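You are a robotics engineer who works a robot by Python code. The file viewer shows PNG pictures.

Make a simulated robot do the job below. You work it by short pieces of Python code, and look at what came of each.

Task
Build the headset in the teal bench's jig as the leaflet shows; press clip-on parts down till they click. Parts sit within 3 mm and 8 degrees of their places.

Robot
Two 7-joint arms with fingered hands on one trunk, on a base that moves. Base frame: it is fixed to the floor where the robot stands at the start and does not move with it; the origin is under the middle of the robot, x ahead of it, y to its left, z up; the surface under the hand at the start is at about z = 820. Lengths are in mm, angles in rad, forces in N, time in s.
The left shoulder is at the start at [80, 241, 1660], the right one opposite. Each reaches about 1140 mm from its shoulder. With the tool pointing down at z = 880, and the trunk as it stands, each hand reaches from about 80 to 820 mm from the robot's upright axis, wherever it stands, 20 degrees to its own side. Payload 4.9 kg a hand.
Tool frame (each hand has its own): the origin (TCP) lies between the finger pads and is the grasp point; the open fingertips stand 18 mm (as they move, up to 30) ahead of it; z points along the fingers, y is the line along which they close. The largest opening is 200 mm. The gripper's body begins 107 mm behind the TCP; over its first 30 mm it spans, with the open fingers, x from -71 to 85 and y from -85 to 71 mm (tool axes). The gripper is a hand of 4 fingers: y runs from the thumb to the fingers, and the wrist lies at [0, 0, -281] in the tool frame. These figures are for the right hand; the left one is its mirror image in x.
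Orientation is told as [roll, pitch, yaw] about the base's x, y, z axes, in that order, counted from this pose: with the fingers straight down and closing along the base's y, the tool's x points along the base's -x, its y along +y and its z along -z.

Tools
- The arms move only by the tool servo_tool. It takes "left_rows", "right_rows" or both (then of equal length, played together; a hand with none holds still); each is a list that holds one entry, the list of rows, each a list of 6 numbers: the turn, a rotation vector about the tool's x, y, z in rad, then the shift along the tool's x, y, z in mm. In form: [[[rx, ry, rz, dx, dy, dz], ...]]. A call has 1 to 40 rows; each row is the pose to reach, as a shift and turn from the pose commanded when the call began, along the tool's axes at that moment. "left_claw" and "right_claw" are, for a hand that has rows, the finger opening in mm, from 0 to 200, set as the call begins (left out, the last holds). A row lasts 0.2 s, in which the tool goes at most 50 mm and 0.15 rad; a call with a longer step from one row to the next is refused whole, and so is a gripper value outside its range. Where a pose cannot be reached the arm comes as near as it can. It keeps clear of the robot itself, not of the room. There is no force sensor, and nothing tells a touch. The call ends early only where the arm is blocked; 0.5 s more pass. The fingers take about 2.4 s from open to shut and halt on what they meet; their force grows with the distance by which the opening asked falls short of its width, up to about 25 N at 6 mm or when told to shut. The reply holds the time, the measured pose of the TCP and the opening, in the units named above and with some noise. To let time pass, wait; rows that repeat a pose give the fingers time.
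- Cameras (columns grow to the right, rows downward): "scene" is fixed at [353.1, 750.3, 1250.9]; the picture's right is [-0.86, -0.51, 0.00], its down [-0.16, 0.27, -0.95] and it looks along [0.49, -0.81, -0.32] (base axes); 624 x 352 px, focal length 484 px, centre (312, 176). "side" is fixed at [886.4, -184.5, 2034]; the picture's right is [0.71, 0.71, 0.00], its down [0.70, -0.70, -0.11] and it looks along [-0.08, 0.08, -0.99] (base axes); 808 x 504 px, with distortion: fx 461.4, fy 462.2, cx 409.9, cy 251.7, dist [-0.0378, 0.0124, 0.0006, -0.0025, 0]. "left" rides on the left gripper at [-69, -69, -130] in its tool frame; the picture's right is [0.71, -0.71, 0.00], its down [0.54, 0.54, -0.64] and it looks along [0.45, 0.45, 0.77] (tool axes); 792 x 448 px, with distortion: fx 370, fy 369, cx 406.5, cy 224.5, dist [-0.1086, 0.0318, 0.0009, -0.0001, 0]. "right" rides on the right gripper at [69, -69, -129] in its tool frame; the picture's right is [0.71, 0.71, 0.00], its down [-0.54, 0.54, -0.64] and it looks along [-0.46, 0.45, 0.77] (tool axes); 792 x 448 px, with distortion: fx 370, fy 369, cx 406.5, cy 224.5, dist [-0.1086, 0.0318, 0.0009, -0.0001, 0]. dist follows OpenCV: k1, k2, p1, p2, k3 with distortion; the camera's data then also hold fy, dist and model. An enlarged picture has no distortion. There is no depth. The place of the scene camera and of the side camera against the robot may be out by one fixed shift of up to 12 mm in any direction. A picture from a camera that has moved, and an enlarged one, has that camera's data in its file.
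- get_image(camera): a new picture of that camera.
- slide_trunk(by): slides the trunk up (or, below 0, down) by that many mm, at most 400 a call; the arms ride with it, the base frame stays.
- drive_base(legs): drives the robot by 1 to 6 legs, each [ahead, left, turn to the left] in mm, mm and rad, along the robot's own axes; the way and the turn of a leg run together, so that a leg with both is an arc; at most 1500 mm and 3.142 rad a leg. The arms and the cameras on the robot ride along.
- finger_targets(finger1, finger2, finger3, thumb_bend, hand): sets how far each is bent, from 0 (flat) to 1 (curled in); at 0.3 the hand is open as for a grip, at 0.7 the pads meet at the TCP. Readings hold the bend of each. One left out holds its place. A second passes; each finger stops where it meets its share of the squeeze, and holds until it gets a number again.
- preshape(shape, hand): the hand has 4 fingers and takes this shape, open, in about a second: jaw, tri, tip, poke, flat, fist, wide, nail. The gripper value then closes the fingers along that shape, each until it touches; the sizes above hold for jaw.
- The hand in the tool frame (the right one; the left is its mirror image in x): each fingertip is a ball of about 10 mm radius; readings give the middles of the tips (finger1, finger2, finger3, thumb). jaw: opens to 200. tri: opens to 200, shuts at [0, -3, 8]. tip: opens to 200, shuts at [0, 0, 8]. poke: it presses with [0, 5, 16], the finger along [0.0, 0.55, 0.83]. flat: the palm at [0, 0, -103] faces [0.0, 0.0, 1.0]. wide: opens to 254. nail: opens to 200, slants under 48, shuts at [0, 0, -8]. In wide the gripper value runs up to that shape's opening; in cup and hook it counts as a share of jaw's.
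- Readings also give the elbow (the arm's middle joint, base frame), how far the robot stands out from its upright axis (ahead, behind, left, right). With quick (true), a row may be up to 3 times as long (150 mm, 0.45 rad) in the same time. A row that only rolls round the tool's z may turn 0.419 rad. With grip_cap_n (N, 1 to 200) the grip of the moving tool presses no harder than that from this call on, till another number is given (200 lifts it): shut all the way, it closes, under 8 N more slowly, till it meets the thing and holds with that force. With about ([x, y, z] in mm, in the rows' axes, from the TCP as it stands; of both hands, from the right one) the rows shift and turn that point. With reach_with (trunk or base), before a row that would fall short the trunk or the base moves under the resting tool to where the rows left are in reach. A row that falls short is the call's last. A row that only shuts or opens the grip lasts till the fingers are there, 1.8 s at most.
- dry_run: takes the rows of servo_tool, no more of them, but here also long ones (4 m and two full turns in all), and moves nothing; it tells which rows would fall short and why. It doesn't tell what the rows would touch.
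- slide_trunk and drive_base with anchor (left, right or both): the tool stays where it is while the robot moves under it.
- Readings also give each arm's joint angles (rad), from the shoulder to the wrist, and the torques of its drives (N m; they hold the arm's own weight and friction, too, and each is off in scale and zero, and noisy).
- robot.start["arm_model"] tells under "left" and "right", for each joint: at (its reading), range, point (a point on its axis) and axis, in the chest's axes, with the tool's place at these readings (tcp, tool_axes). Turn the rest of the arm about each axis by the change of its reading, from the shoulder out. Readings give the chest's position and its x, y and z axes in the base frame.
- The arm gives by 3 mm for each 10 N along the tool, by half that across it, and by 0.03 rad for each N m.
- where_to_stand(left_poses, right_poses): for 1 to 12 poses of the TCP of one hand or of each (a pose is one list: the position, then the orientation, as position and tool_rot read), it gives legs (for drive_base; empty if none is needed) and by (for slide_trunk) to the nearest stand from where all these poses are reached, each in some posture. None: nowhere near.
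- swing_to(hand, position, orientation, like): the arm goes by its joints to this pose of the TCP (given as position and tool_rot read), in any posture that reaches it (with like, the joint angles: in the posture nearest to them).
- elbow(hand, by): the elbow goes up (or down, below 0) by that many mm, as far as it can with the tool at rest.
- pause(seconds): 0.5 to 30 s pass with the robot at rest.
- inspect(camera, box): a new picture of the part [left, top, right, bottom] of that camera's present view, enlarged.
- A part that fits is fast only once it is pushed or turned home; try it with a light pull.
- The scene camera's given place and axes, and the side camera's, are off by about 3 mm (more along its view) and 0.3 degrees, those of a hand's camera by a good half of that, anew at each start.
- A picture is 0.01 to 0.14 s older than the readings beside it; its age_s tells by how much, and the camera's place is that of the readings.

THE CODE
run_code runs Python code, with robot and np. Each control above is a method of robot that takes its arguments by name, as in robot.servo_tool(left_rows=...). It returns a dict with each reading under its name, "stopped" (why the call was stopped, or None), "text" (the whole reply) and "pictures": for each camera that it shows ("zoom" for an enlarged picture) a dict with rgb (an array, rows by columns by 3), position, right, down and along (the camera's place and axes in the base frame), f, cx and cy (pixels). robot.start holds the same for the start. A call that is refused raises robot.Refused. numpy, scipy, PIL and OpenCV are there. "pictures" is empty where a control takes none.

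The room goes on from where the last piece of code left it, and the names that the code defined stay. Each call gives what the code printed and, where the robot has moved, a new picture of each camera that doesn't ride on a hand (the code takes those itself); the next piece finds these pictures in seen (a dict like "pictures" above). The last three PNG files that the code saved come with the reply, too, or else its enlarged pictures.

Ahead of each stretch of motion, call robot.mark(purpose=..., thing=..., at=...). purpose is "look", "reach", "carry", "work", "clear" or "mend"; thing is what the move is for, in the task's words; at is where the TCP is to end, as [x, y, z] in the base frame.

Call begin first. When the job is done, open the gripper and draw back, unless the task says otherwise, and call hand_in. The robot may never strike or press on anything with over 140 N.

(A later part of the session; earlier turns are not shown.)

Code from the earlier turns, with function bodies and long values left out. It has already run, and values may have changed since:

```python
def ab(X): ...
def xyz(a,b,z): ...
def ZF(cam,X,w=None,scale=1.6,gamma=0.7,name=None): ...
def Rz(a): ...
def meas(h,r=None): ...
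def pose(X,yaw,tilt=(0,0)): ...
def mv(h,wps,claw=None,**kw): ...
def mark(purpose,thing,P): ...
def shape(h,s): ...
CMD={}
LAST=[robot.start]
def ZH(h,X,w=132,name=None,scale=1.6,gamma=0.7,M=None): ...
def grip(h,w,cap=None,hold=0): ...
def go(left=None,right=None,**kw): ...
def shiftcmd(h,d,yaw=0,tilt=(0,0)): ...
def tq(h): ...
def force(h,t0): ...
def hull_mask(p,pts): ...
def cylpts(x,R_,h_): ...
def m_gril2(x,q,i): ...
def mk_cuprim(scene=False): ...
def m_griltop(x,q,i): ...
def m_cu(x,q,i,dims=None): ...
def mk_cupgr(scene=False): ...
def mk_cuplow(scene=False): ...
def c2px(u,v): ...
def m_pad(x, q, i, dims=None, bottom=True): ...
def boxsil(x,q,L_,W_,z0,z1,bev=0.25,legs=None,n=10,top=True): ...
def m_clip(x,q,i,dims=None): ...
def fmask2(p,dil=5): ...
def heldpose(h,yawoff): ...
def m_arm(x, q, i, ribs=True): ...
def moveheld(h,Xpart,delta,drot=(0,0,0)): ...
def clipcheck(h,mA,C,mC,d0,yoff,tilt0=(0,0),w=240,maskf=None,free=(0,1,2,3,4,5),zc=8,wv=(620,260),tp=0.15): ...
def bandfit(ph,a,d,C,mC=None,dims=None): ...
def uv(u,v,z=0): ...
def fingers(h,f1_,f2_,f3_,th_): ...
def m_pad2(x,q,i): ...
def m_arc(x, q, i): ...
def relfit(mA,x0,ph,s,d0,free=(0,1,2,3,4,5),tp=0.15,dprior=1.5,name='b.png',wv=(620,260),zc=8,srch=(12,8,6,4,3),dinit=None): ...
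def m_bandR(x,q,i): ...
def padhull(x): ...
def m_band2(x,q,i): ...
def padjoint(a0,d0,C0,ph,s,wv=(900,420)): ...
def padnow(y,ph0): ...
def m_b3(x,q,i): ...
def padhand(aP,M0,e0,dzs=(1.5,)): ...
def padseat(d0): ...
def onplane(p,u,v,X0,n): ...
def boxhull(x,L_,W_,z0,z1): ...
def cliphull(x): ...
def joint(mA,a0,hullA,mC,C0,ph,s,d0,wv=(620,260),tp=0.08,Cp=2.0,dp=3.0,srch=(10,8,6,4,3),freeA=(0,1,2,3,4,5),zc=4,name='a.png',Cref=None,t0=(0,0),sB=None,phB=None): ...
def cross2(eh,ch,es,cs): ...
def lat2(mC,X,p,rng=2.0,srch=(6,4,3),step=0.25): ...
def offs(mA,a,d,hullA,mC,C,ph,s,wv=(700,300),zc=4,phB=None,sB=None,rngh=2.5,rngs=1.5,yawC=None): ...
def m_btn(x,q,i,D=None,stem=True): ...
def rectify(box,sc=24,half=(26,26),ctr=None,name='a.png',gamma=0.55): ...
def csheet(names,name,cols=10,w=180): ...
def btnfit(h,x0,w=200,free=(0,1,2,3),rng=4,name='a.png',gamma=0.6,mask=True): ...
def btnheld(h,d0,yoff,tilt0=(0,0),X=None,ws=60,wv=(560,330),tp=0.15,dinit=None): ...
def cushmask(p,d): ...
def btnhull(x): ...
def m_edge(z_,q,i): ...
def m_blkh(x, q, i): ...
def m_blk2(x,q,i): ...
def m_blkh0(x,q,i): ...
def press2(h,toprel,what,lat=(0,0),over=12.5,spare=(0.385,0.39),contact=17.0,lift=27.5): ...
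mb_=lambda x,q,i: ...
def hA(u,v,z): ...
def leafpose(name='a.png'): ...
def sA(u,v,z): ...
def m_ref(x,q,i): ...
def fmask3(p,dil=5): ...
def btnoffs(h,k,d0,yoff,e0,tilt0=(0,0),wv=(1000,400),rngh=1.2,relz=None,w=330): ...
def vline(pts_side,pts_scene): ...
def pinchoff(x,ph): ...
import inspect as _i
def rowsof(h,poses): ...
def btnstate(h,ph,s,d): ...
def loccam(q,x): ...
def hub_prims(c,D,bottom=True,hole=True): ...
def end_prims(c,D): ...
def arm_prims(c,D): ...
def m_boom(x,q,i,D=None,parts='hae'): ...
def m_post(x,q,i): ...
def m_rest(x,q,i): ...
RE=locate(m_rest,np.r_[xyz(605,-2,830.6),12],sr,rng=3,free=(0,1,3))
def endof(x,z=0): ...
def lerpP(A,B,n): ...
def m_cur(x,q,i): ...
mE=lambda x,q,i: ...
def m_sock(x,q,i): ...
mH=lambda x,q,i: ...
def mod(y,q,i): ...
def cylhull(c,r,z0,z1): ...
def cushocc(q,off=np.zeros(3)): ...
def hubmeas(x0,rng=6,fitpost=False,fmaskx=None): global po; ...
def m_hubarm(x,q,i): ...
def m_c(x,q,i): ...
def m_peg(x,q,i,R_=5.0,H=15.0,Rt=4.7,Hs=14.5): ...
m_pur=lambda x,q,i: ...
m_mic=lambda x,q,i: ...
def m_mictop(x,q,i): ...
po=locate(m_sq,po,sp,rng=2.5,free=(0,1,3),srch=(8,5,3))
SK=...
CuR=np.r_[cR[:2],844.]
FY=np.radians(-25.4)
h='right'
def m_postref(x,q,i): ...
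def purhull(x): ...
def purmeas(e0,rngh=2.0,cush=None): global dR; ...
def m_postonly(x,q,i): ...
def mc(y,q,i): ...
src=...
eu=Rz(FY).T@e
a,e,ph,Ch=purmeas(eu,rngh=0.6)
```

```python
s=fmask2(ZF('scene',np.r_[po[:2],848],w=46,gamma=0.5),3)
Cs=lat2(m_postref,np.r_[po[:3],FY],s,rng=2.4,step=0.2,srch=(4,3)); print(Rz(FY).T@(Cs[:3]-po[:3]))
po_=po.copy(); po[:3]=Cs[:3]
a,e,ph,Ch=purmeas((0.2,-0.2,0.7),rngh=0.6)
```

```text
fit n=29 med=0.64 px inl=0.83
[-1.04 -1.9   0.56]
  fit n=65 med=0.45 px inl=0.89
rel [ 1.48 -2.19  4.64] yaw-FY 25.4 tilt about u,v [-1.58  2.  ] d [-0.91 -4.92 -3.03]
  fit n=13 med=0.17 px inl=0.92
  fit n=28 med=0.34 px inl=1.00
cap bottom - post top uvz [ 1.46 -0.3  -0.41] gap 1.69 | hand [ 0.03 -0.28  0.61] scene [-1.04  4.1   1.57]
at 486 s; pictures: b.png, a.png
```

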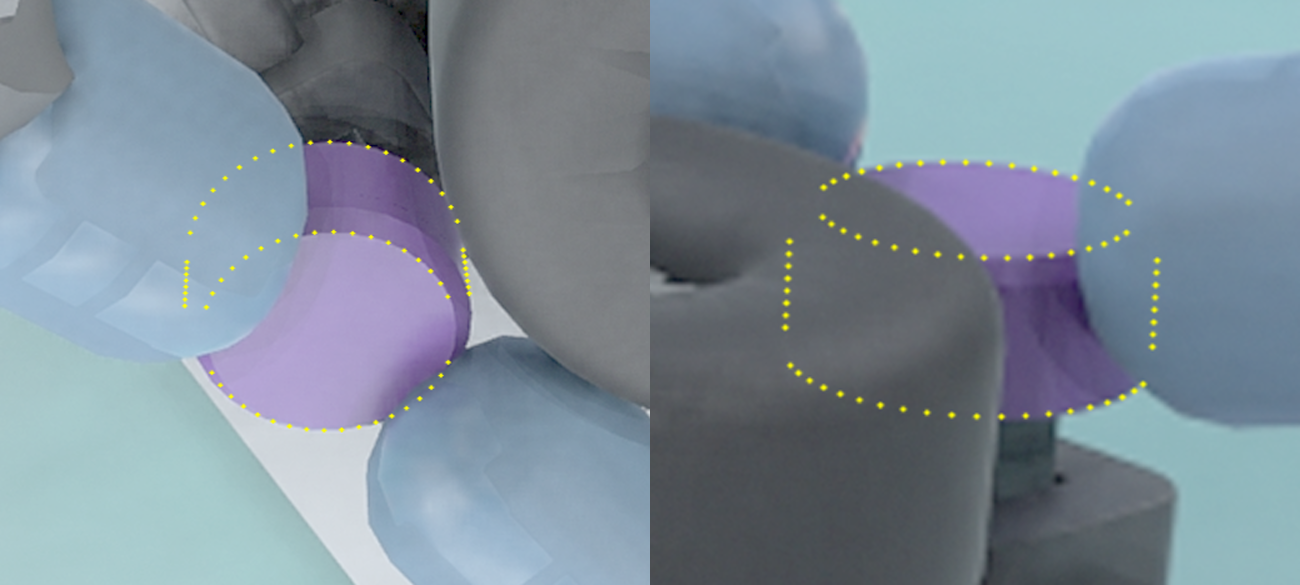

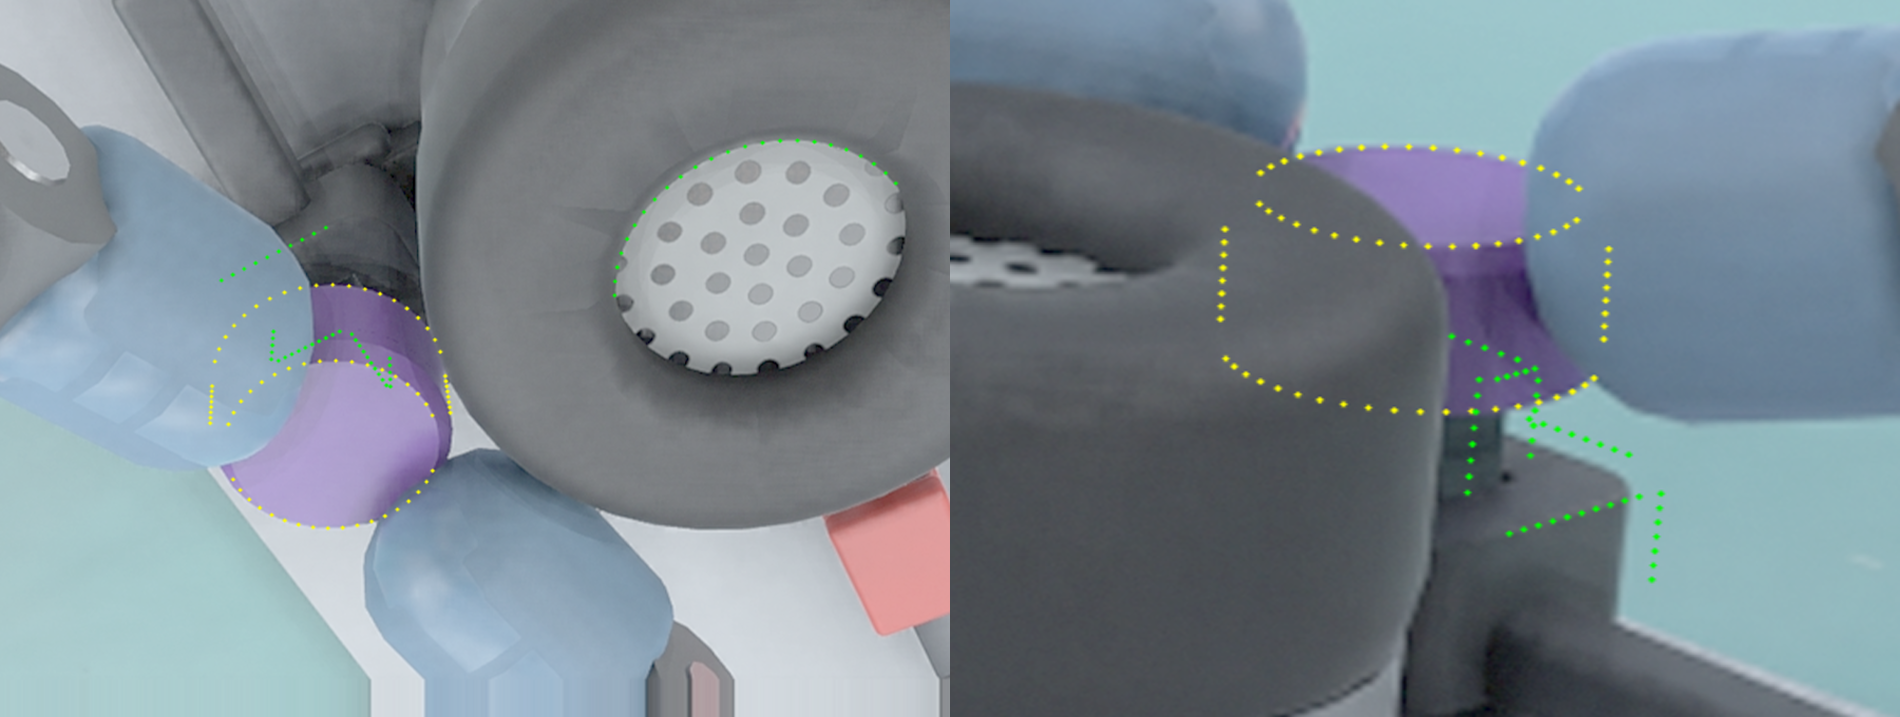

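```python
po=po_.copy()
src=src.replace("Cs=lat2(m_postref,np.r_[po[:3],FY],qs,rng=1.0,step=0.2,srch=(5,3))","Cs=np.r_[po[:3],FY]")
exec(src,globals())
a,e,ph,Ch=purmeas((0.0,-0.3,0.7),rngh=0.6)
```

```text
fit n=64 med=0.43 px inl=0.92
rel [ 1.47 -2.18  4.66] yaw-FY 25.4 tilt about u,v [-1.6   2.03] d [-0.92 -4.98 -3.04]
  fit n=28 med=0.32 px inl=0.96
cap bottom - post top uvz [-0.26 -0.14  1.13] gap 0.01 | hand [ 0.  -0.3  0.7] scene [-2.07  2.1   2.11]
at 486 s; pictures: b.png, a.png
```

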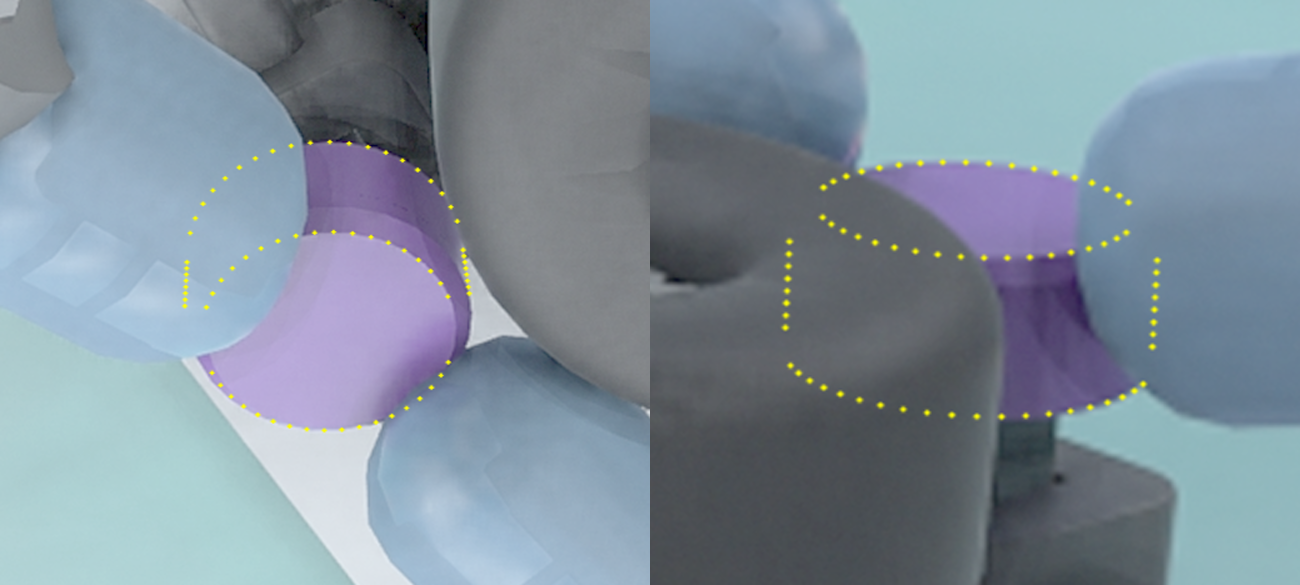

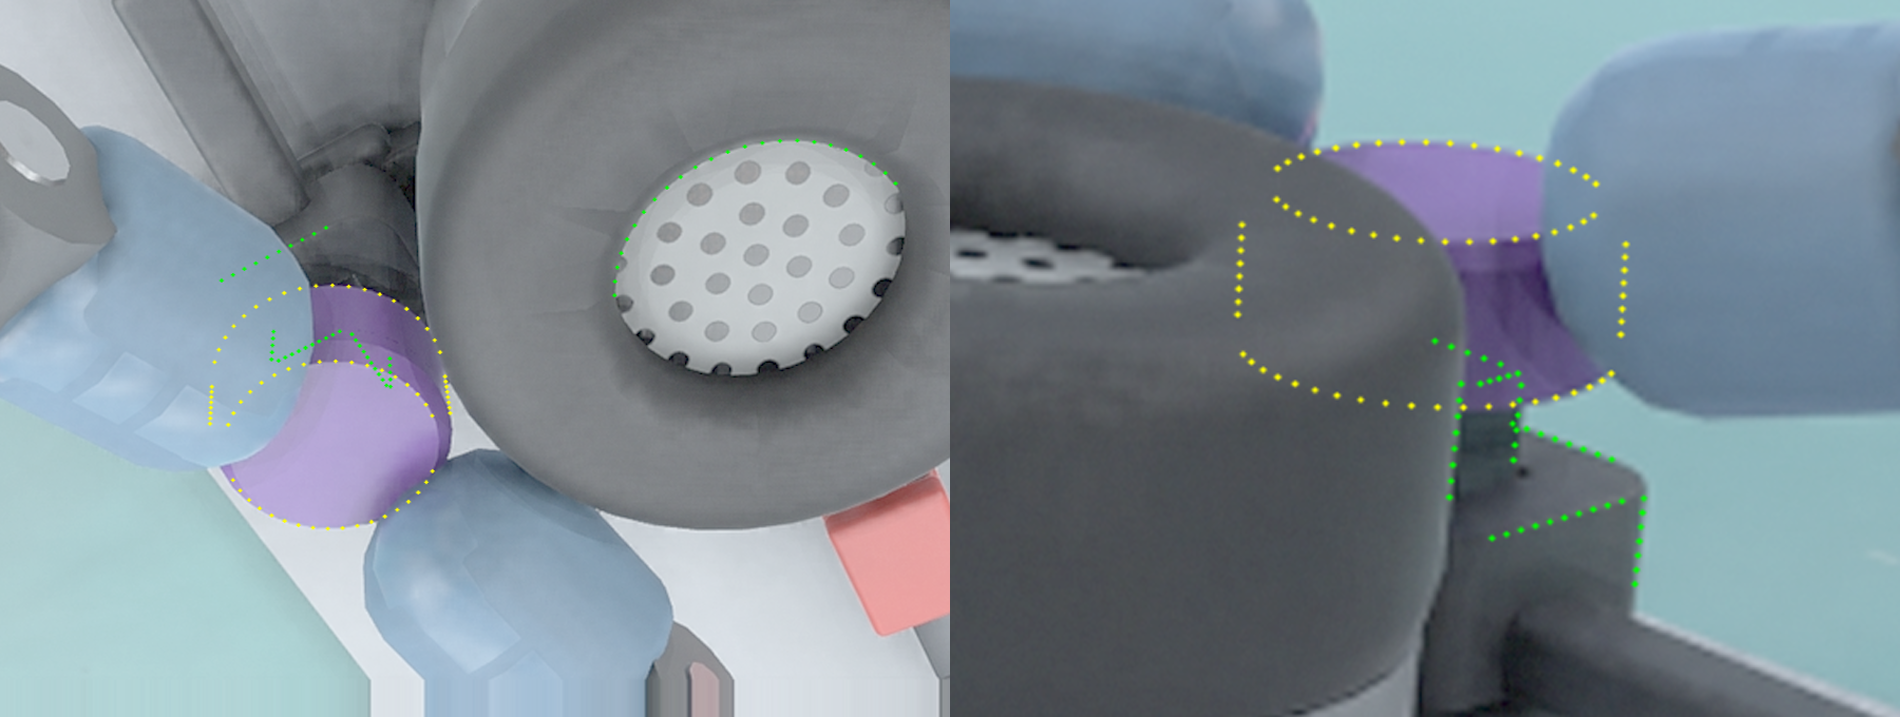

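```python
mv(h,[(shiftcmd(h,uv(0.1,0.0,-4.5)),2.3,0)])
print(LAST[0]['right_fingertips'])
a,e,ph,Ch=purmeas((0.0,-0.2,-3.0),rngh=1.5)
```

```text
t487.2 right abz [713.99 -44.05 856.1 ] yaw -100.0 err [-2.03 -0.53  0.69] [-3.  1.  7.] w 17.7 q [ 0.07 -0.19 -0.31  1.9  -0.06 -1.71 -0.22] chest z 1564.0
   fk-true [-6.87  1.36 -4.14]  read-true [-3.04  0.81 -3.98]
[[120.5, -0.3, 3.7], [1.0, 18.1, -8.0], [-127.0, 0.4, 0.9], [-0.2, -17.6, -7.9]]
  fit n=56 med=0.29 px inl=0.89
rel [ 2.89 -2.01  5.23] yaw-FY 25.4 tilt about u,v [1.9  1.42] d [-1.6  -4.9  -3.82]
  fit n=27 med=0.18 px inl=0.96
cap bottom - post top uvz [-0.72 -0.18 -3.61] gap 0.29 | hand [-0.64 -0.09 -3.51] scene [-2.13  1.35 -2.94]
at 487 s; pictures: scene, side, b.png, a.png
```

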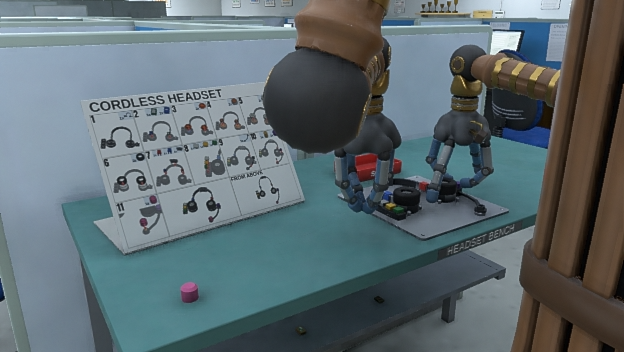

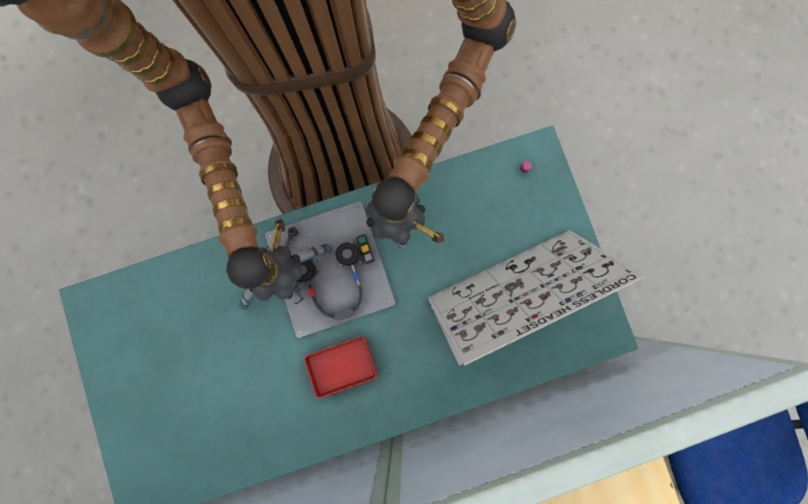

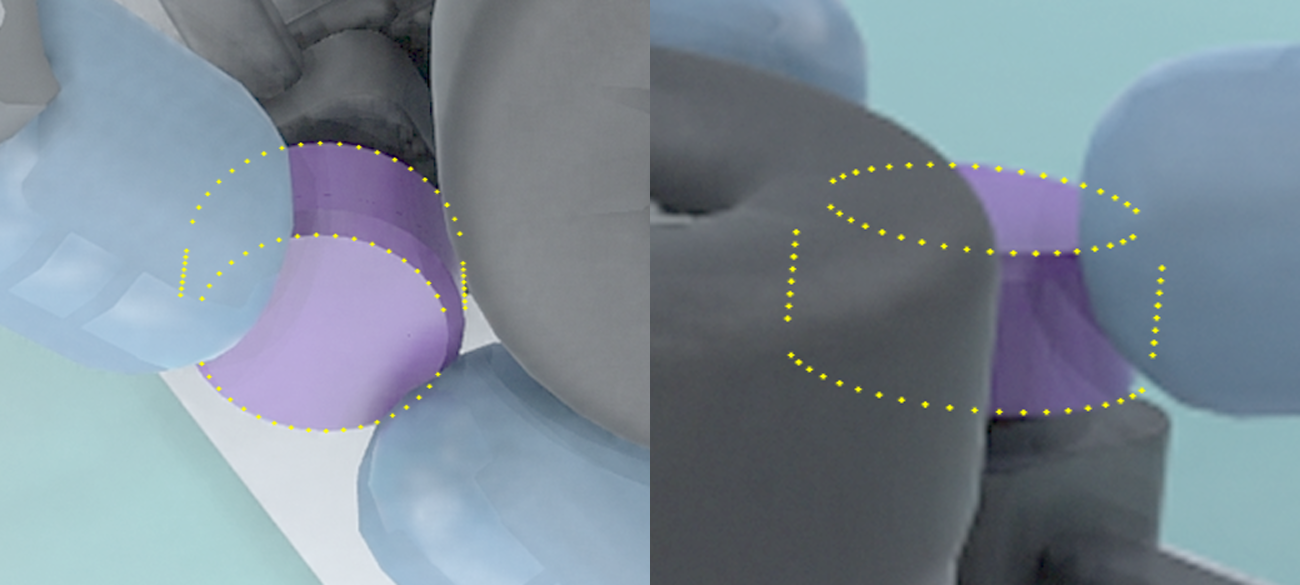

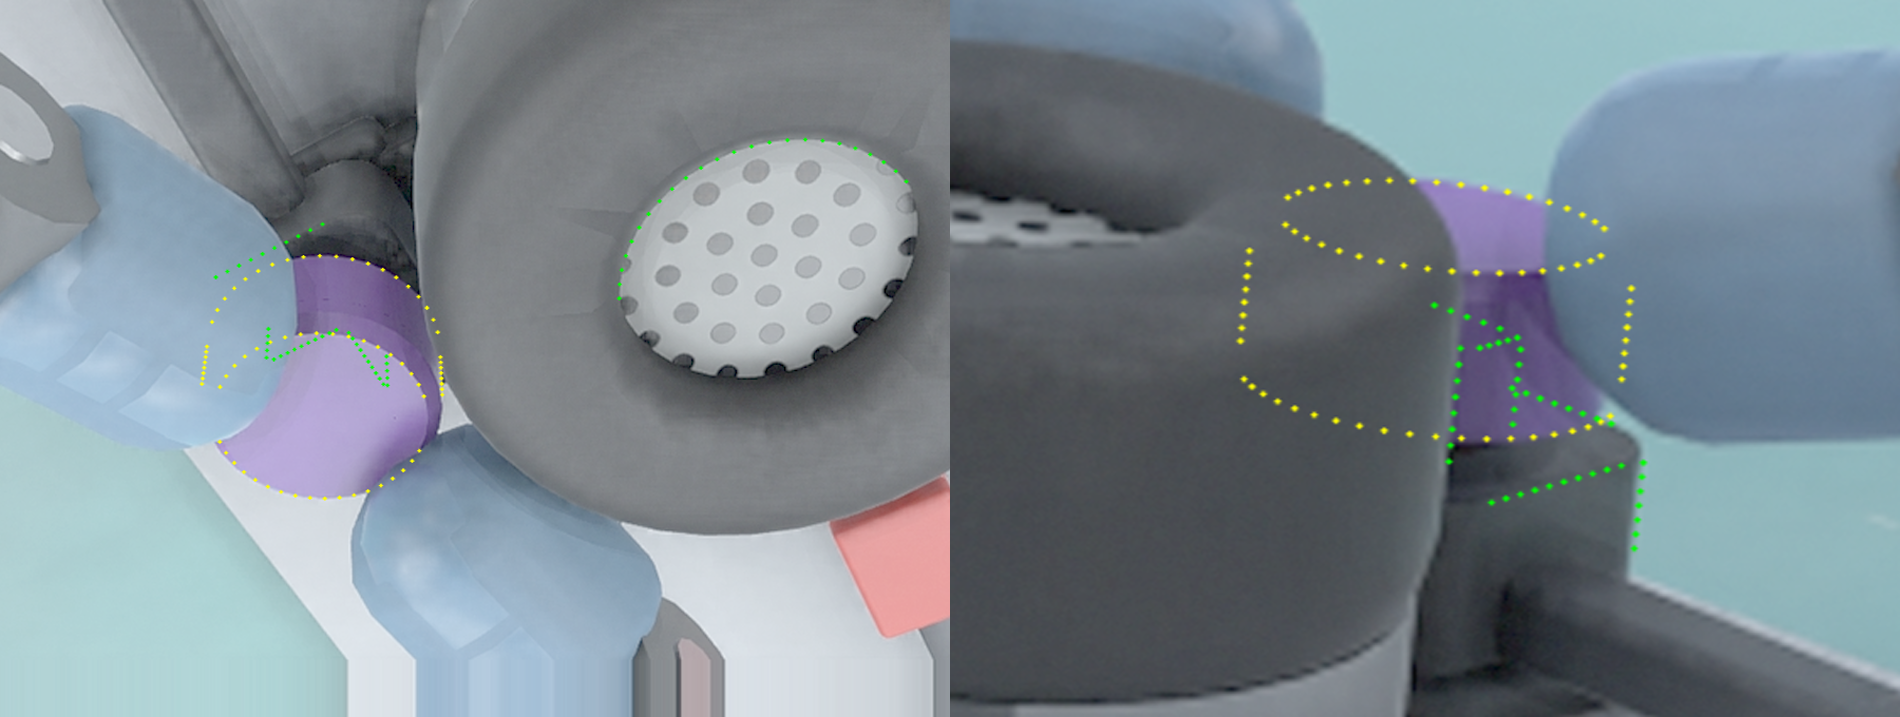

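```python
import inspect as _i
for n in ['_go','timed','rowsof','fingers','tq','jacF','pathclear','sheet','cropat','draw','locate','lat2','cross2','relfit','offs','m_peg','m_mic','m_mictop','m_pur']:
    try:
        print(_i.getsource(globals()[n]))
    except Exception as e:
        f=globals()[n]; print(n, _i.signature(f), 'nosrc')
print(ab(meas('right')[:3]), ab(meas('left')[:3]))
p1=ZF('scene',xyz(*po,850) if len(po)==2 else po,name='a.png')
p2=ZH('right',xyz(714,-48,850),w=260,name='b.png')
```

```text
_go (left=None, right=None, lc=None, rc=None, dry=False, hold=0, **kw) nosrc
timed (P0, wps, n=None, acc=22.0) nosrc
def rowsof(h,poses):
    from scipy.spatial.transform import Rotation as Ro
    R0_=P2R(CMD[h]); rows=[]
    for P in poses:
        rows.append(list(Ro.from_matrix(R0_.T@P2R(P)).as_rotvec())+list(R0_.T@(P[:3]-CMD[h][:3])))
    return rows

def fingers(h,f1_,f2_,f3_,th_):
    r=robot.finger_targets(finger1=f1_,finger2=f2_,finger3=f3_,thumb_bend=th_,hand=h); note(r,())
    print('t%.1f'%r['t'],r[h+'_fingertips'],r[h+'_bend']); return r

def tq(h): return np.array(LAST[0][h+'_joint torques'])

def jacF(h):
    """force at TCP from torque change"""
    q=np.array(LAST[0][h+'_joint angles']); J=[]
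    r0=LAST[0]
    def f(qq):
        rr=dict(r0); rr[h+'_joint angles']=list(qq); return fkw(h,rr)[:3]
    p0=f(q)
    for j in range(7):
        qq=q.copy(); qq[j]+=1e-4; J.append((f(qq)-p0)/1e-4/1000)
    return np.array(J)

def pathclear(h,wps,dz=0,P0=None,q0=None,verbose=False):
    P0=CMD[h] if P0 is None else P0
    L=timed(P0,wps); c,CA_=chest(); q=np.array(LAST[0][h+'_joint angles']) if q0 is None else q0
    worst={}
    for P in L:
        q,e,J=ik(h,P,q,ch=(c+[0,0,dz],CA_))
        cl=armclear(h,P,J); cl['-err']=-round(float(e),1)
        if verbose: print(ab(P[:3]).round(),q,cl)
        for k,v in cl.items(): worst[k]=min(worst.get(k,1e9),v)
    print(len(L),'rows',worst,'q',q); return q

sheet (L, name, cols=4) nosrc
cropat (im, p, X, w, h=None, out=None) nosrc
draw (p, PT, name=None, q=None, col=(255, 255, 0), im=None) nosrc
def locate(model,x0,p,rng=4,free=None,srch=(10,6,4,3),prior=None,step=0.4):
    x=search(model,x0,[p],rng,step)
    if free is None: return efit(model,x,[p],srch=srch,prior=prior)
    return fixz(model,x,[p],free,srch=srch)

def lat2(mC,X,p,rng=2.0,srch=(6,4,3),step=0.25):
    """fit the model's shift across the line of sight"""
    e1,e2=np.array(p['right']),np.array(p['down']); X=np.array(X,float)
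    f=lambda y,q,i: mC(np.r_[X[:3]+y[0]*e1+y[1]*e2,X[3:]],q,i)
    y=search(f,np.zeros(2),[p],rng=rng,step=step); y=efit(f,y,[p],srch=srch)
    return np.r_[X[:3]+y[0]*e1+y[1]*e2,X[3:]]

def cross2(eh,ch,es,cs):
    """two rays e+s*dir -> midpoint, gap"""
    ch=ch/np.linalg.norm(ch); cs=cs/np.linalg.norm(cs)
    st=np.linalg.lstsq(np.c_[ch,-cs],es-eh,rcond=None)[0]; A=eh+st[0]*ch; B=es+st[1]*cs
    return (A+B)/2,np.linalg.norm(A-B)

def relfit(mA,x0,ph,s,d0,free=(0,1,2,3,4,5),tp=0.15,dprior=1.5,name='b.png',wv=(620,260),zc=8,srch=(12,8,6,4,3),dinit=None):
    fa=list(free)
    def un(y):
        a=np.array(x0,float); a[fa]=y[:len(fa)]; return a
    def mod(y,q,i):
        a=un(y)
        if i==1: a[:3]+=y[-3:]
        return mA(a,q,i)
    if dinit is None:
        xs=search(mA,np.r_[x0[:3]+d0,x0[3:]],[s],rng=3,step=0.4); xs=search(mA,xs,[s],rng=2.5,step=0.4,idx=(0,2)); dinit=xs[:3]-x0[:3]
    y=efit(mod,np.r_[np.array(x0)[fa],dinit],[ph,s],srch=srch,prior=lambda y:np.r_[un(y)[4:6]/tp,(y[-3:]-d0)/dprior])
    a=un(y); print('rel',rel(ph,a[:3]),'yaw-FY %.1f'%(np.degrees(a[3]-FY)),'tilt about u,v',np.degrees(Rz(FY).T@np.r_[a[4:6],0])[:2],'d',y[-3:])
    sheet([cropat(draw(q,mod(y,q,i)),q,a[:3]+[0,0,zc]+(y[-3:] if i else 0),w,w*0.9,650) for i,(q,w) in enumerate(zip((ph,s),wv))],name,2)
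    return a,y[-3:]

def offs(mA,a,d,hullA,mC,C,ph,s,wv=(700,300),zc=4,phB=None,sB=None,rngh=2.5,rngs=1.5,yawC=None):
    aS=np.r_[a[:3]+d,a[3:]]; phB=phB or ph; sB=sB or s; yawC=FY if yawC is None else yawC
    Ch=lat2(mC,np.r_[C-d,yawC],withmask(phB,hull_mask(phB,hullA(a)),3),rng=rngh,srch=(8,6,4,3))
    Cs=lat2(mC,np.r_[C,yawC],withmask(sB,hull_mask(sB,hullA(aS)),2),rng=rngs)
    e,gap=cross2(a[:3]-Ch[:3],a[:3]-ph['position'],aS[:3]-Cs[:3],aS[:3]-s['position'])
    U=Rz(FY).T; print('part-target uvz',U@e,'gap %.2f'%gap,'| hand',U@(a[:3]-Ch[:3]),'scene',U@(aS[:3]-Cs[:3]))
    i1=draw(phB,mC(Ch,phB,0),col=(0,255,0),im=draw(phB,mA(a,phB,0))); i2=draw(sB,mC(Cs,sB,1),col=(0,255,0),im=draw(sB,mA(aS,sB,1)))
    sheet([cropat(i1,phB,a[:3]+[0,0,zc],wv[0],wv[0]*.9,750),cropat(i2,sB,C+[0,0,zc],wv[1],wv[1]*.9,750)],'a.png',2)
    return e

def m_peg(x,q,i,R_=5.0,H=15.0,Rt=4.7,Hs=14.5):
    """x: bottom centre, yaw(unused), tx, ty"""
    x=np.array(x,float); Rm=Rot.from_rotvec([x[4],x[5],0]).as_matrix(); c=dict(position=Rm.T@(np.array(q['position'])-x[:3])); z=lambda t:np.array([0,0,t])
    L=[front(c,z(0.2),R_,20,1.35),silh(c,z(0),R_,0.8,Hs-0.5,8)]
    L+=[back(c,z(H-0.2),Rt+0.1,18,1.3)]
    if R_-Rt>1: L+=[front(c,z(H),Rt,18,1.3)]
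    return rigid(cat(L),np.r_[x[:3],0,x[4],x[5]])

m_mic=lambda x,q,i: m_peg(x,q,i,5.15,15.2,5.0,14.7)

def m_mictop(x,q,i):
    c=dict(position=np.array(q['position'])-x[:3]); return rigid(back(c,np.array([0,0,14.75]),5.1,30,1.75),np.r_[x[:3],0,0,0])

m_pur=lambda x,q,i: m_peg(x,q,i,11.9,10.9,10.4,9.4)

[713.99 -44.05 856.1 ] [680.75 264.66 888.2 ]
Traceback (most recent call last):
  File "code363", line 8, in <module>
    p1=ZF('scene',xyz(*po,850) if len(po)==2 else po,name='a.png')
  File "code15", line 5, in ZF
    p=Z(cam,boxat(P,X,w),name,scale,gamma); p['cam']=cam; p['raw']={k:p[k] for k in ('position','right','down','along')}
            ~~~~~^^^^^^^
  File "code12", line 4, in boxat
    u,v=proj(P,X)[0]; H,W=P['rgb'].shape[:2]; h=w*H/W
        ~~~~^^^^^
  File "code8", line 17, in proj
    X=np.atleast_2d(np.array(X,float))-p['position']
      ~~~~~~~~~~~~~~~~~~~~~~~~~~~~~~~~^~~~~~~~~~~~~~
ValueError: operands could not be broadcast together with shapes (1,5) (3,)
at 487 s; pictures: none, as the robot has not moved
```

```python
print(po, SK, RE, CuR)
p1=ZF('scene',xyz(714.15,-48.27,850),name='a.png')
p2=ZH('right',xyz(714,-48,850),w=260,name='b.png')
print(LAST[0]['right_fingertips'], LAST[0]['right_opening'] if 'right_opening' in LAST[0] else LAST[0].keys())
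```

```text
[ 618.57 -360.15  849.98   -0.44    8.98] [ 540.18 -272.59  843.2 ] [ 540.46 -270.55  830.6    11.96] [ 637.37 -320.34  844.  ]
[[120.5, -0.3, 3.7], [1.0, 18.1, -8.0], [-127.0, 0.4, 0.9], [-0.2, -17.6, -7.9]] dict_keys(['stopped', 'text', 't', 'left_position', 'left_tool_rot', 'left_width', 'left_shape', 'left_bend', 'left_fingertips', 'left_joint angles', 'left_joint torques', 'left_elbow', 'right_position', 'right_tool_rot', 'right_width', 'right_shape', 'right_bend', 'right_fingertips', 'right_joint angles', 'right_joint torques', 'right_elbow', "right joints allow a turn about the tool's z of", 'trunk travel left (down, up)', 'robot x, y, heading', 'stands out', 'chest position', 'chest axes', 'pictures'])
at 487 s; pictures: a.png, b.png
```

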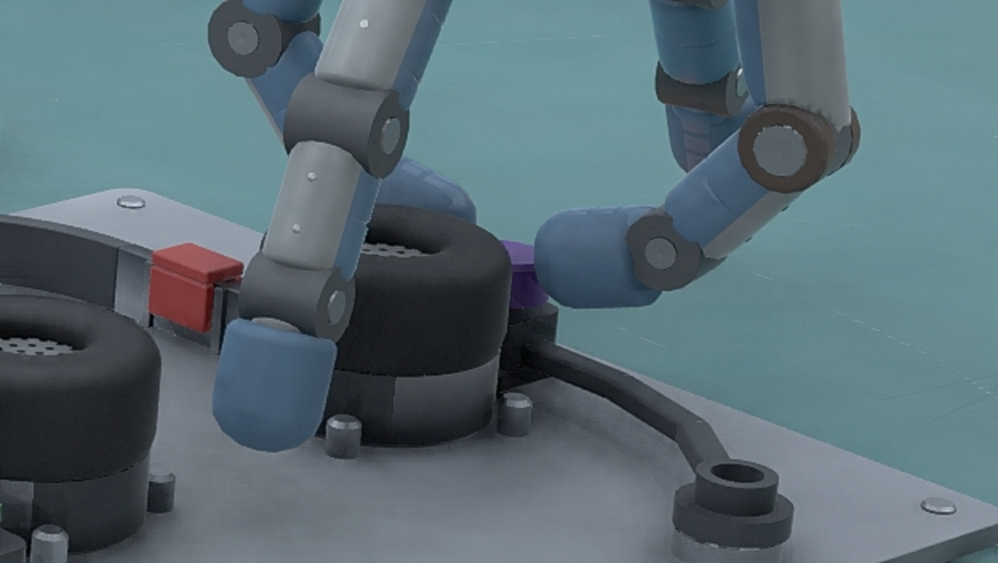

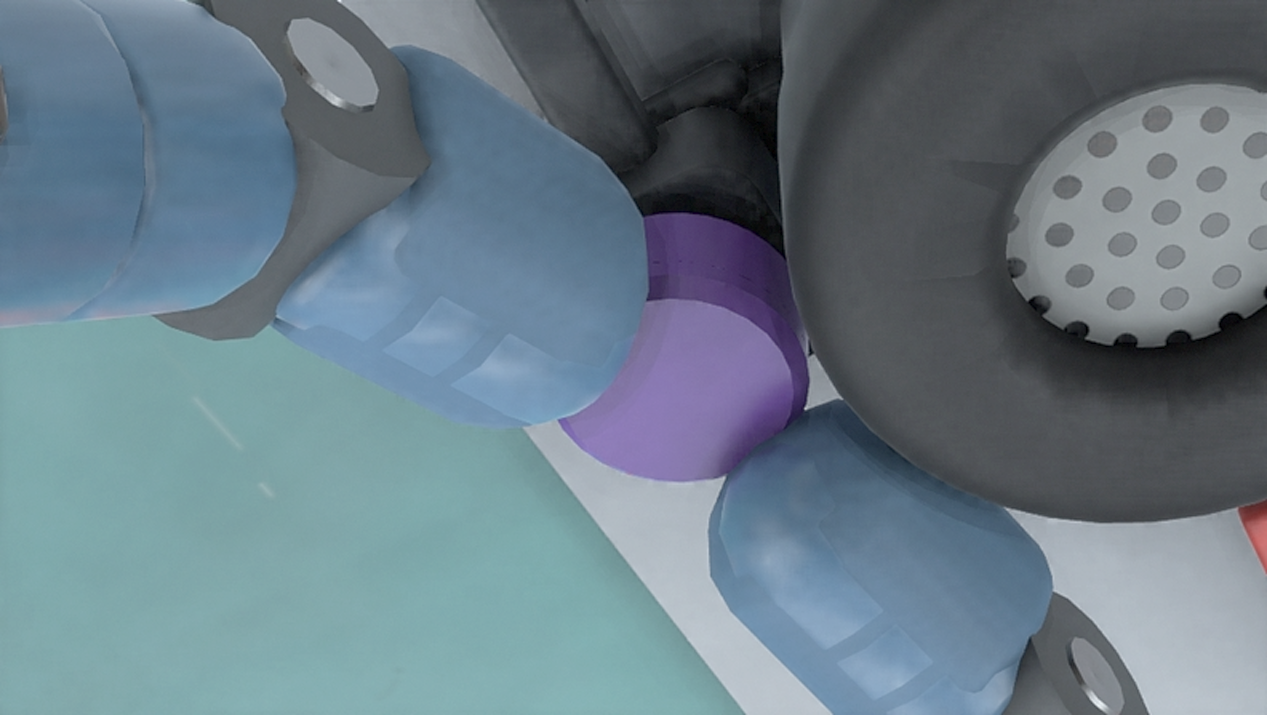

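```python
h='right'
t0=tq(h)
P=shiftcmd(h,uv(0.4,0.1,-2.4))
r=go(right=[(P,3,0)],hold=1)
print(ab(meas(h)[:3]), force(h,t0), r['right_fingertips'])
try:
    e=purmeas(uv(-0.3,-0.1,-5.8))
except Exception as ex: print(ex)
```

```text
t487.7 right abz [713.68 -42.53 853.4 ] yaw -100.1 err [-2.04  1.05  0.39] [-3.  1.  5.] w 17.5 q [ 0.07 -0.19 -0.31  1.89 -0.06 -1.71 -0.22] chest z 1565.2
   fk-true [-7.69  1.55 -1.81]  read-true [-3.74  2.23 -4.28]
[713.68 -42.53 853.4 ] (np.float64(-5.036419905603588), array([ 3.73, -0.98, -7.43])) [[120.5, -0.3, 3.7], [1.0, 18.1, -8.0], [-127.0, 0.4, 0.9], [-0.2, -17.6, -7.9]]
  fit n=55 med=0.61 px inl=0.73
rel [ 2.27 -2.66  5.17] yaw-FY 25.4 tilt about u,v [-1.17  1.88] d [-1.4  -5.32 -2.5 ]
  fit n=27 med=0.31 px inl=0.96
cap bottom - post top uvz [-0.71 -0.51 -5.3 ] gap 0.11 | hand [-0.54 -0.67 -5.67] scene [-2.51  1.81 -4.26]
at 488 s; pictures: scene, side, b.png, a.png
```

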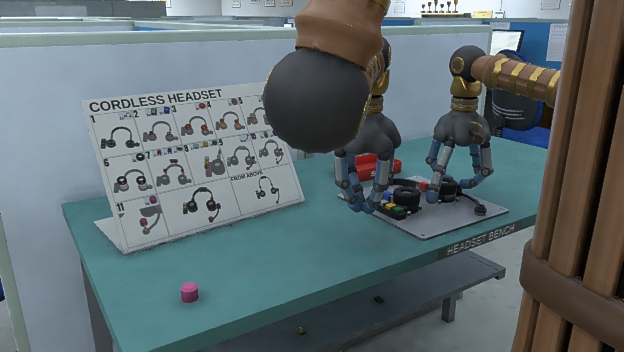

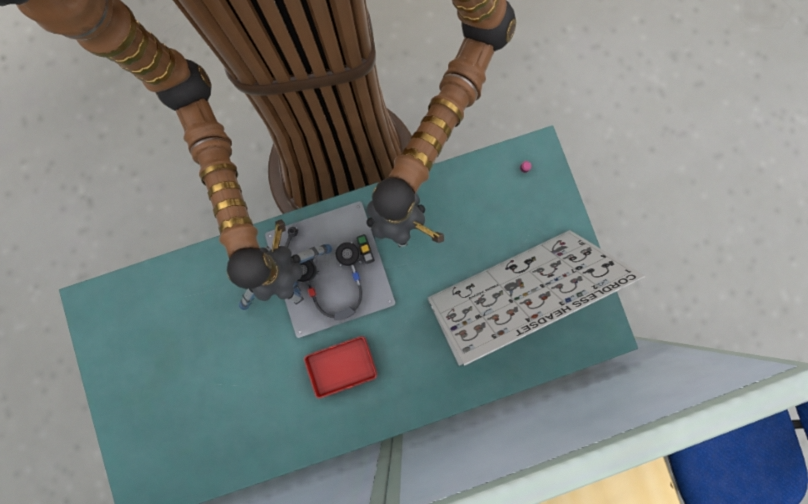

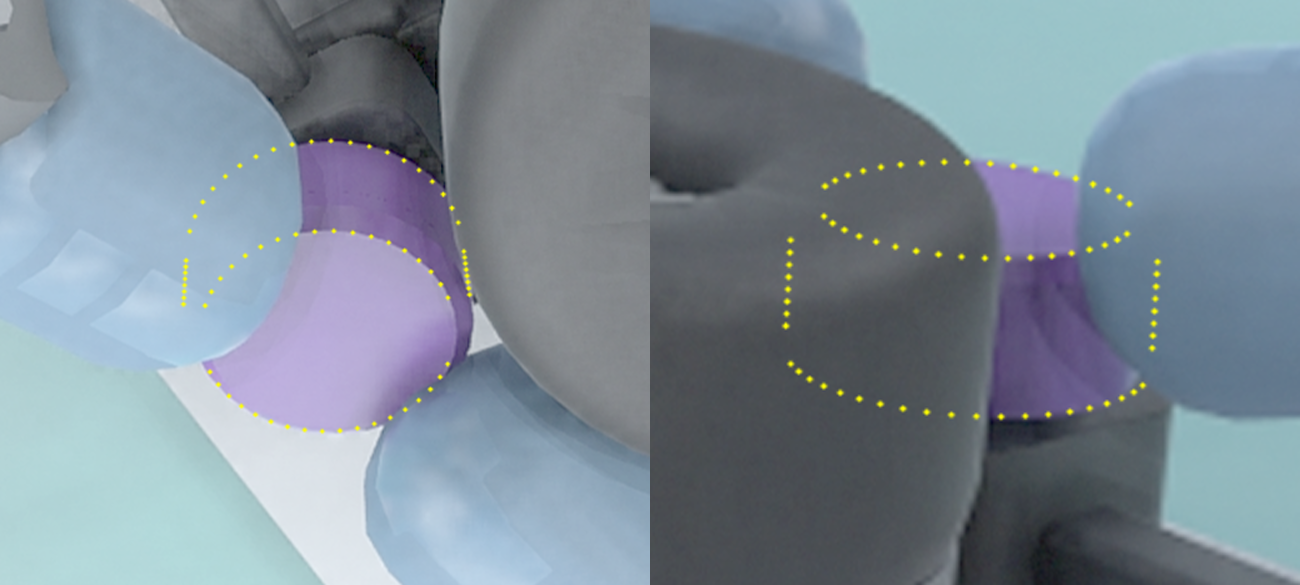

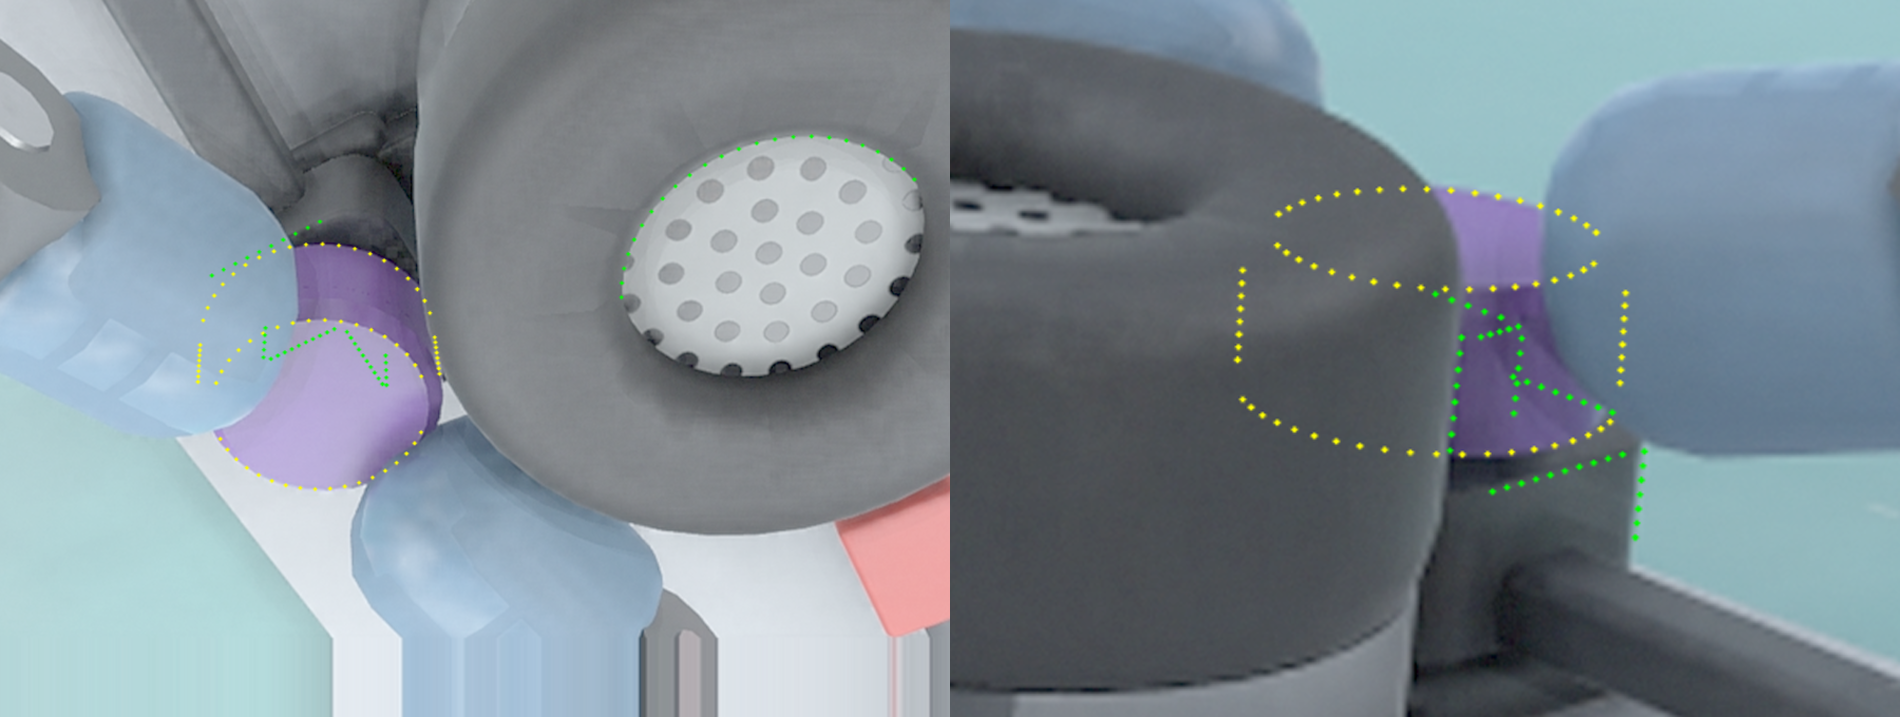

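```python
h='right'
Pup=pose(xyz(714.0,-47.0,905),np.radians(-100))
print(CMD[h], Pup)
mark('clear','purple cap',Pup)
grip(h,34,cap=200)
p1=ZF('scene',xyz(714.15,-10,850),w=150,name='a.png')
p2=ZH('right',xyz(714,-48,850),w=260,name='b.png')
```

```text
[ 622.74 -355.85  853.01    0.      0.     -1.75] [ 619.   -358.95  905.      0.      0.     -1.75]
t489.2 right abz [713.36 -44.81 851.9 ] yaw -100.1 err [-3.34 -0.85 -1.11] [-3.  1.  5.] w 34.1 q [ 0.07 -0.19 -0.31  1.89 -0.06 -1.71 -0.22] chest z 1564.5
   fk-true [-5.95  0.05 -3.55]  read-true [-4.07 -0.05 -5.78]
[[142.9, 0.4, -12.3], [-0.1, 27.8, -8.1], [-144.8, 0.4, -11.9], [-0.4, -27.6, -8.3]]
at 489 s; pictures: scene, side, a.png, b.png
```

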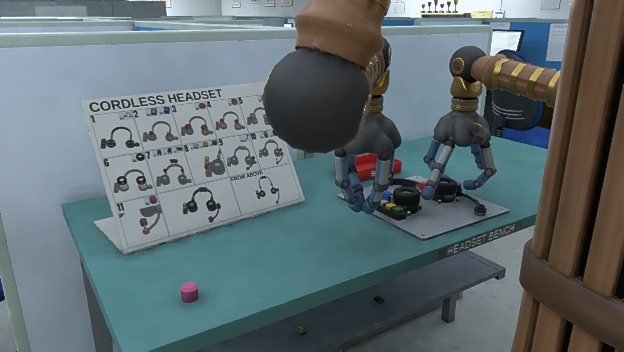

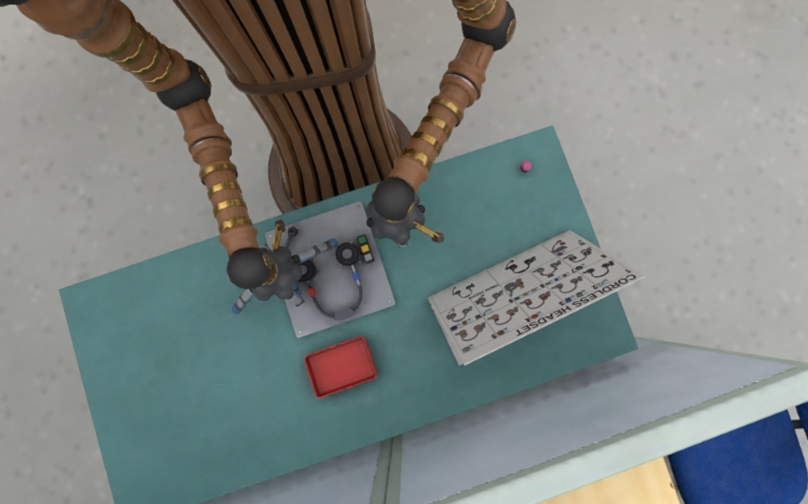

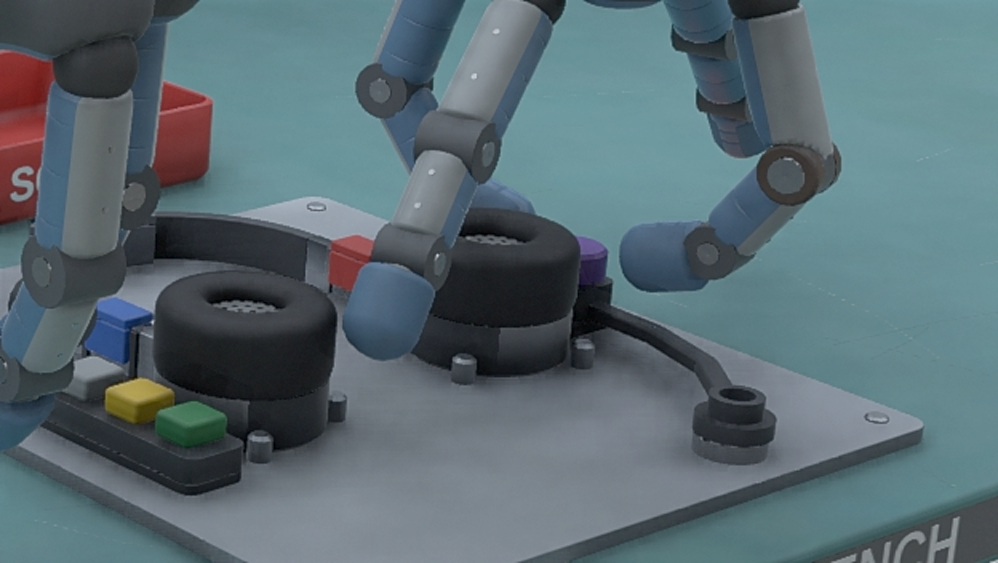

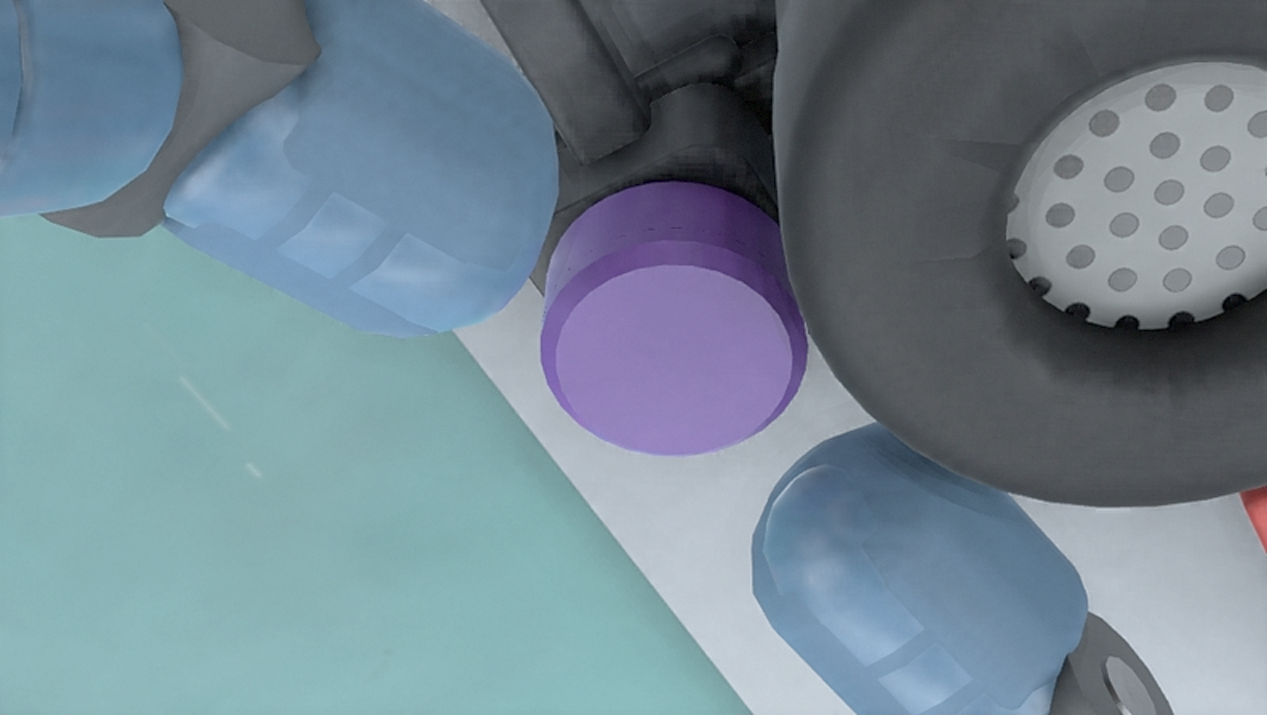

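```python
h='right'
PURREF=ZF('scene',xyz(714.15,-48.27,848),w=50,gamma=0.6,name='c.png')
Pup=pose(xyz(715.0,-47.0,905),np.radians(-100))
r=go(right=[(Pup,20,0)])
mark('reach','purple cap',pose(xyz(715,-47,878),np.radians(-100)))
shape(h,'poke')
print(LAST[0]['right_fingertips'], ab(meas(h)[:3]))
p1=ZF('scene',xyz(714.15,-48,868),w=104,name='a.png')
p2=ZH('right',xyz(714,-48,860),w=260,name='b.png')
```

```text
t490.5 right abz [711.56 -48.16 905.  ] yaw -100.1 err [-3.6   0.49  0.  ] [-1.  0. -2.] w 34.0 q [ 0.06 -0.18 -0.31  2.01 -0.06 -1.84 -0.22] chest z 1564.5
   fk-true [-8.7   2.97 -1.92]  read-true [-4.89  1.03 -4.67]
t492.1 right abz [711.6  -48.25 904.9 ] yaw -100.1 err [-3.6   0.39 -0.1 ] [-1.  1. -2.] w 0.2 q [ 0.06 -0.18 -0.31  2.01 -0.06 -1.84 -0.22] chest z 1564.5
[[31.9, 0.1, -33.6], [0.0, 30.4, -36.6], [-31.4, 0.3, -37.4], [-0.2, 3.5, 6.7]] [0.75, 0.76, 0.76, 0.82]
[[31.9, 0.1, -33.6], [0.0, 30.4, -36.6], [-31.4, 0.3, -37.4], [-0.2, 3.5, 6.7]] [711.6  -48.25 904.9 ]
at 492 s; pictures: scene, side, c.png, a.png, b.png
```

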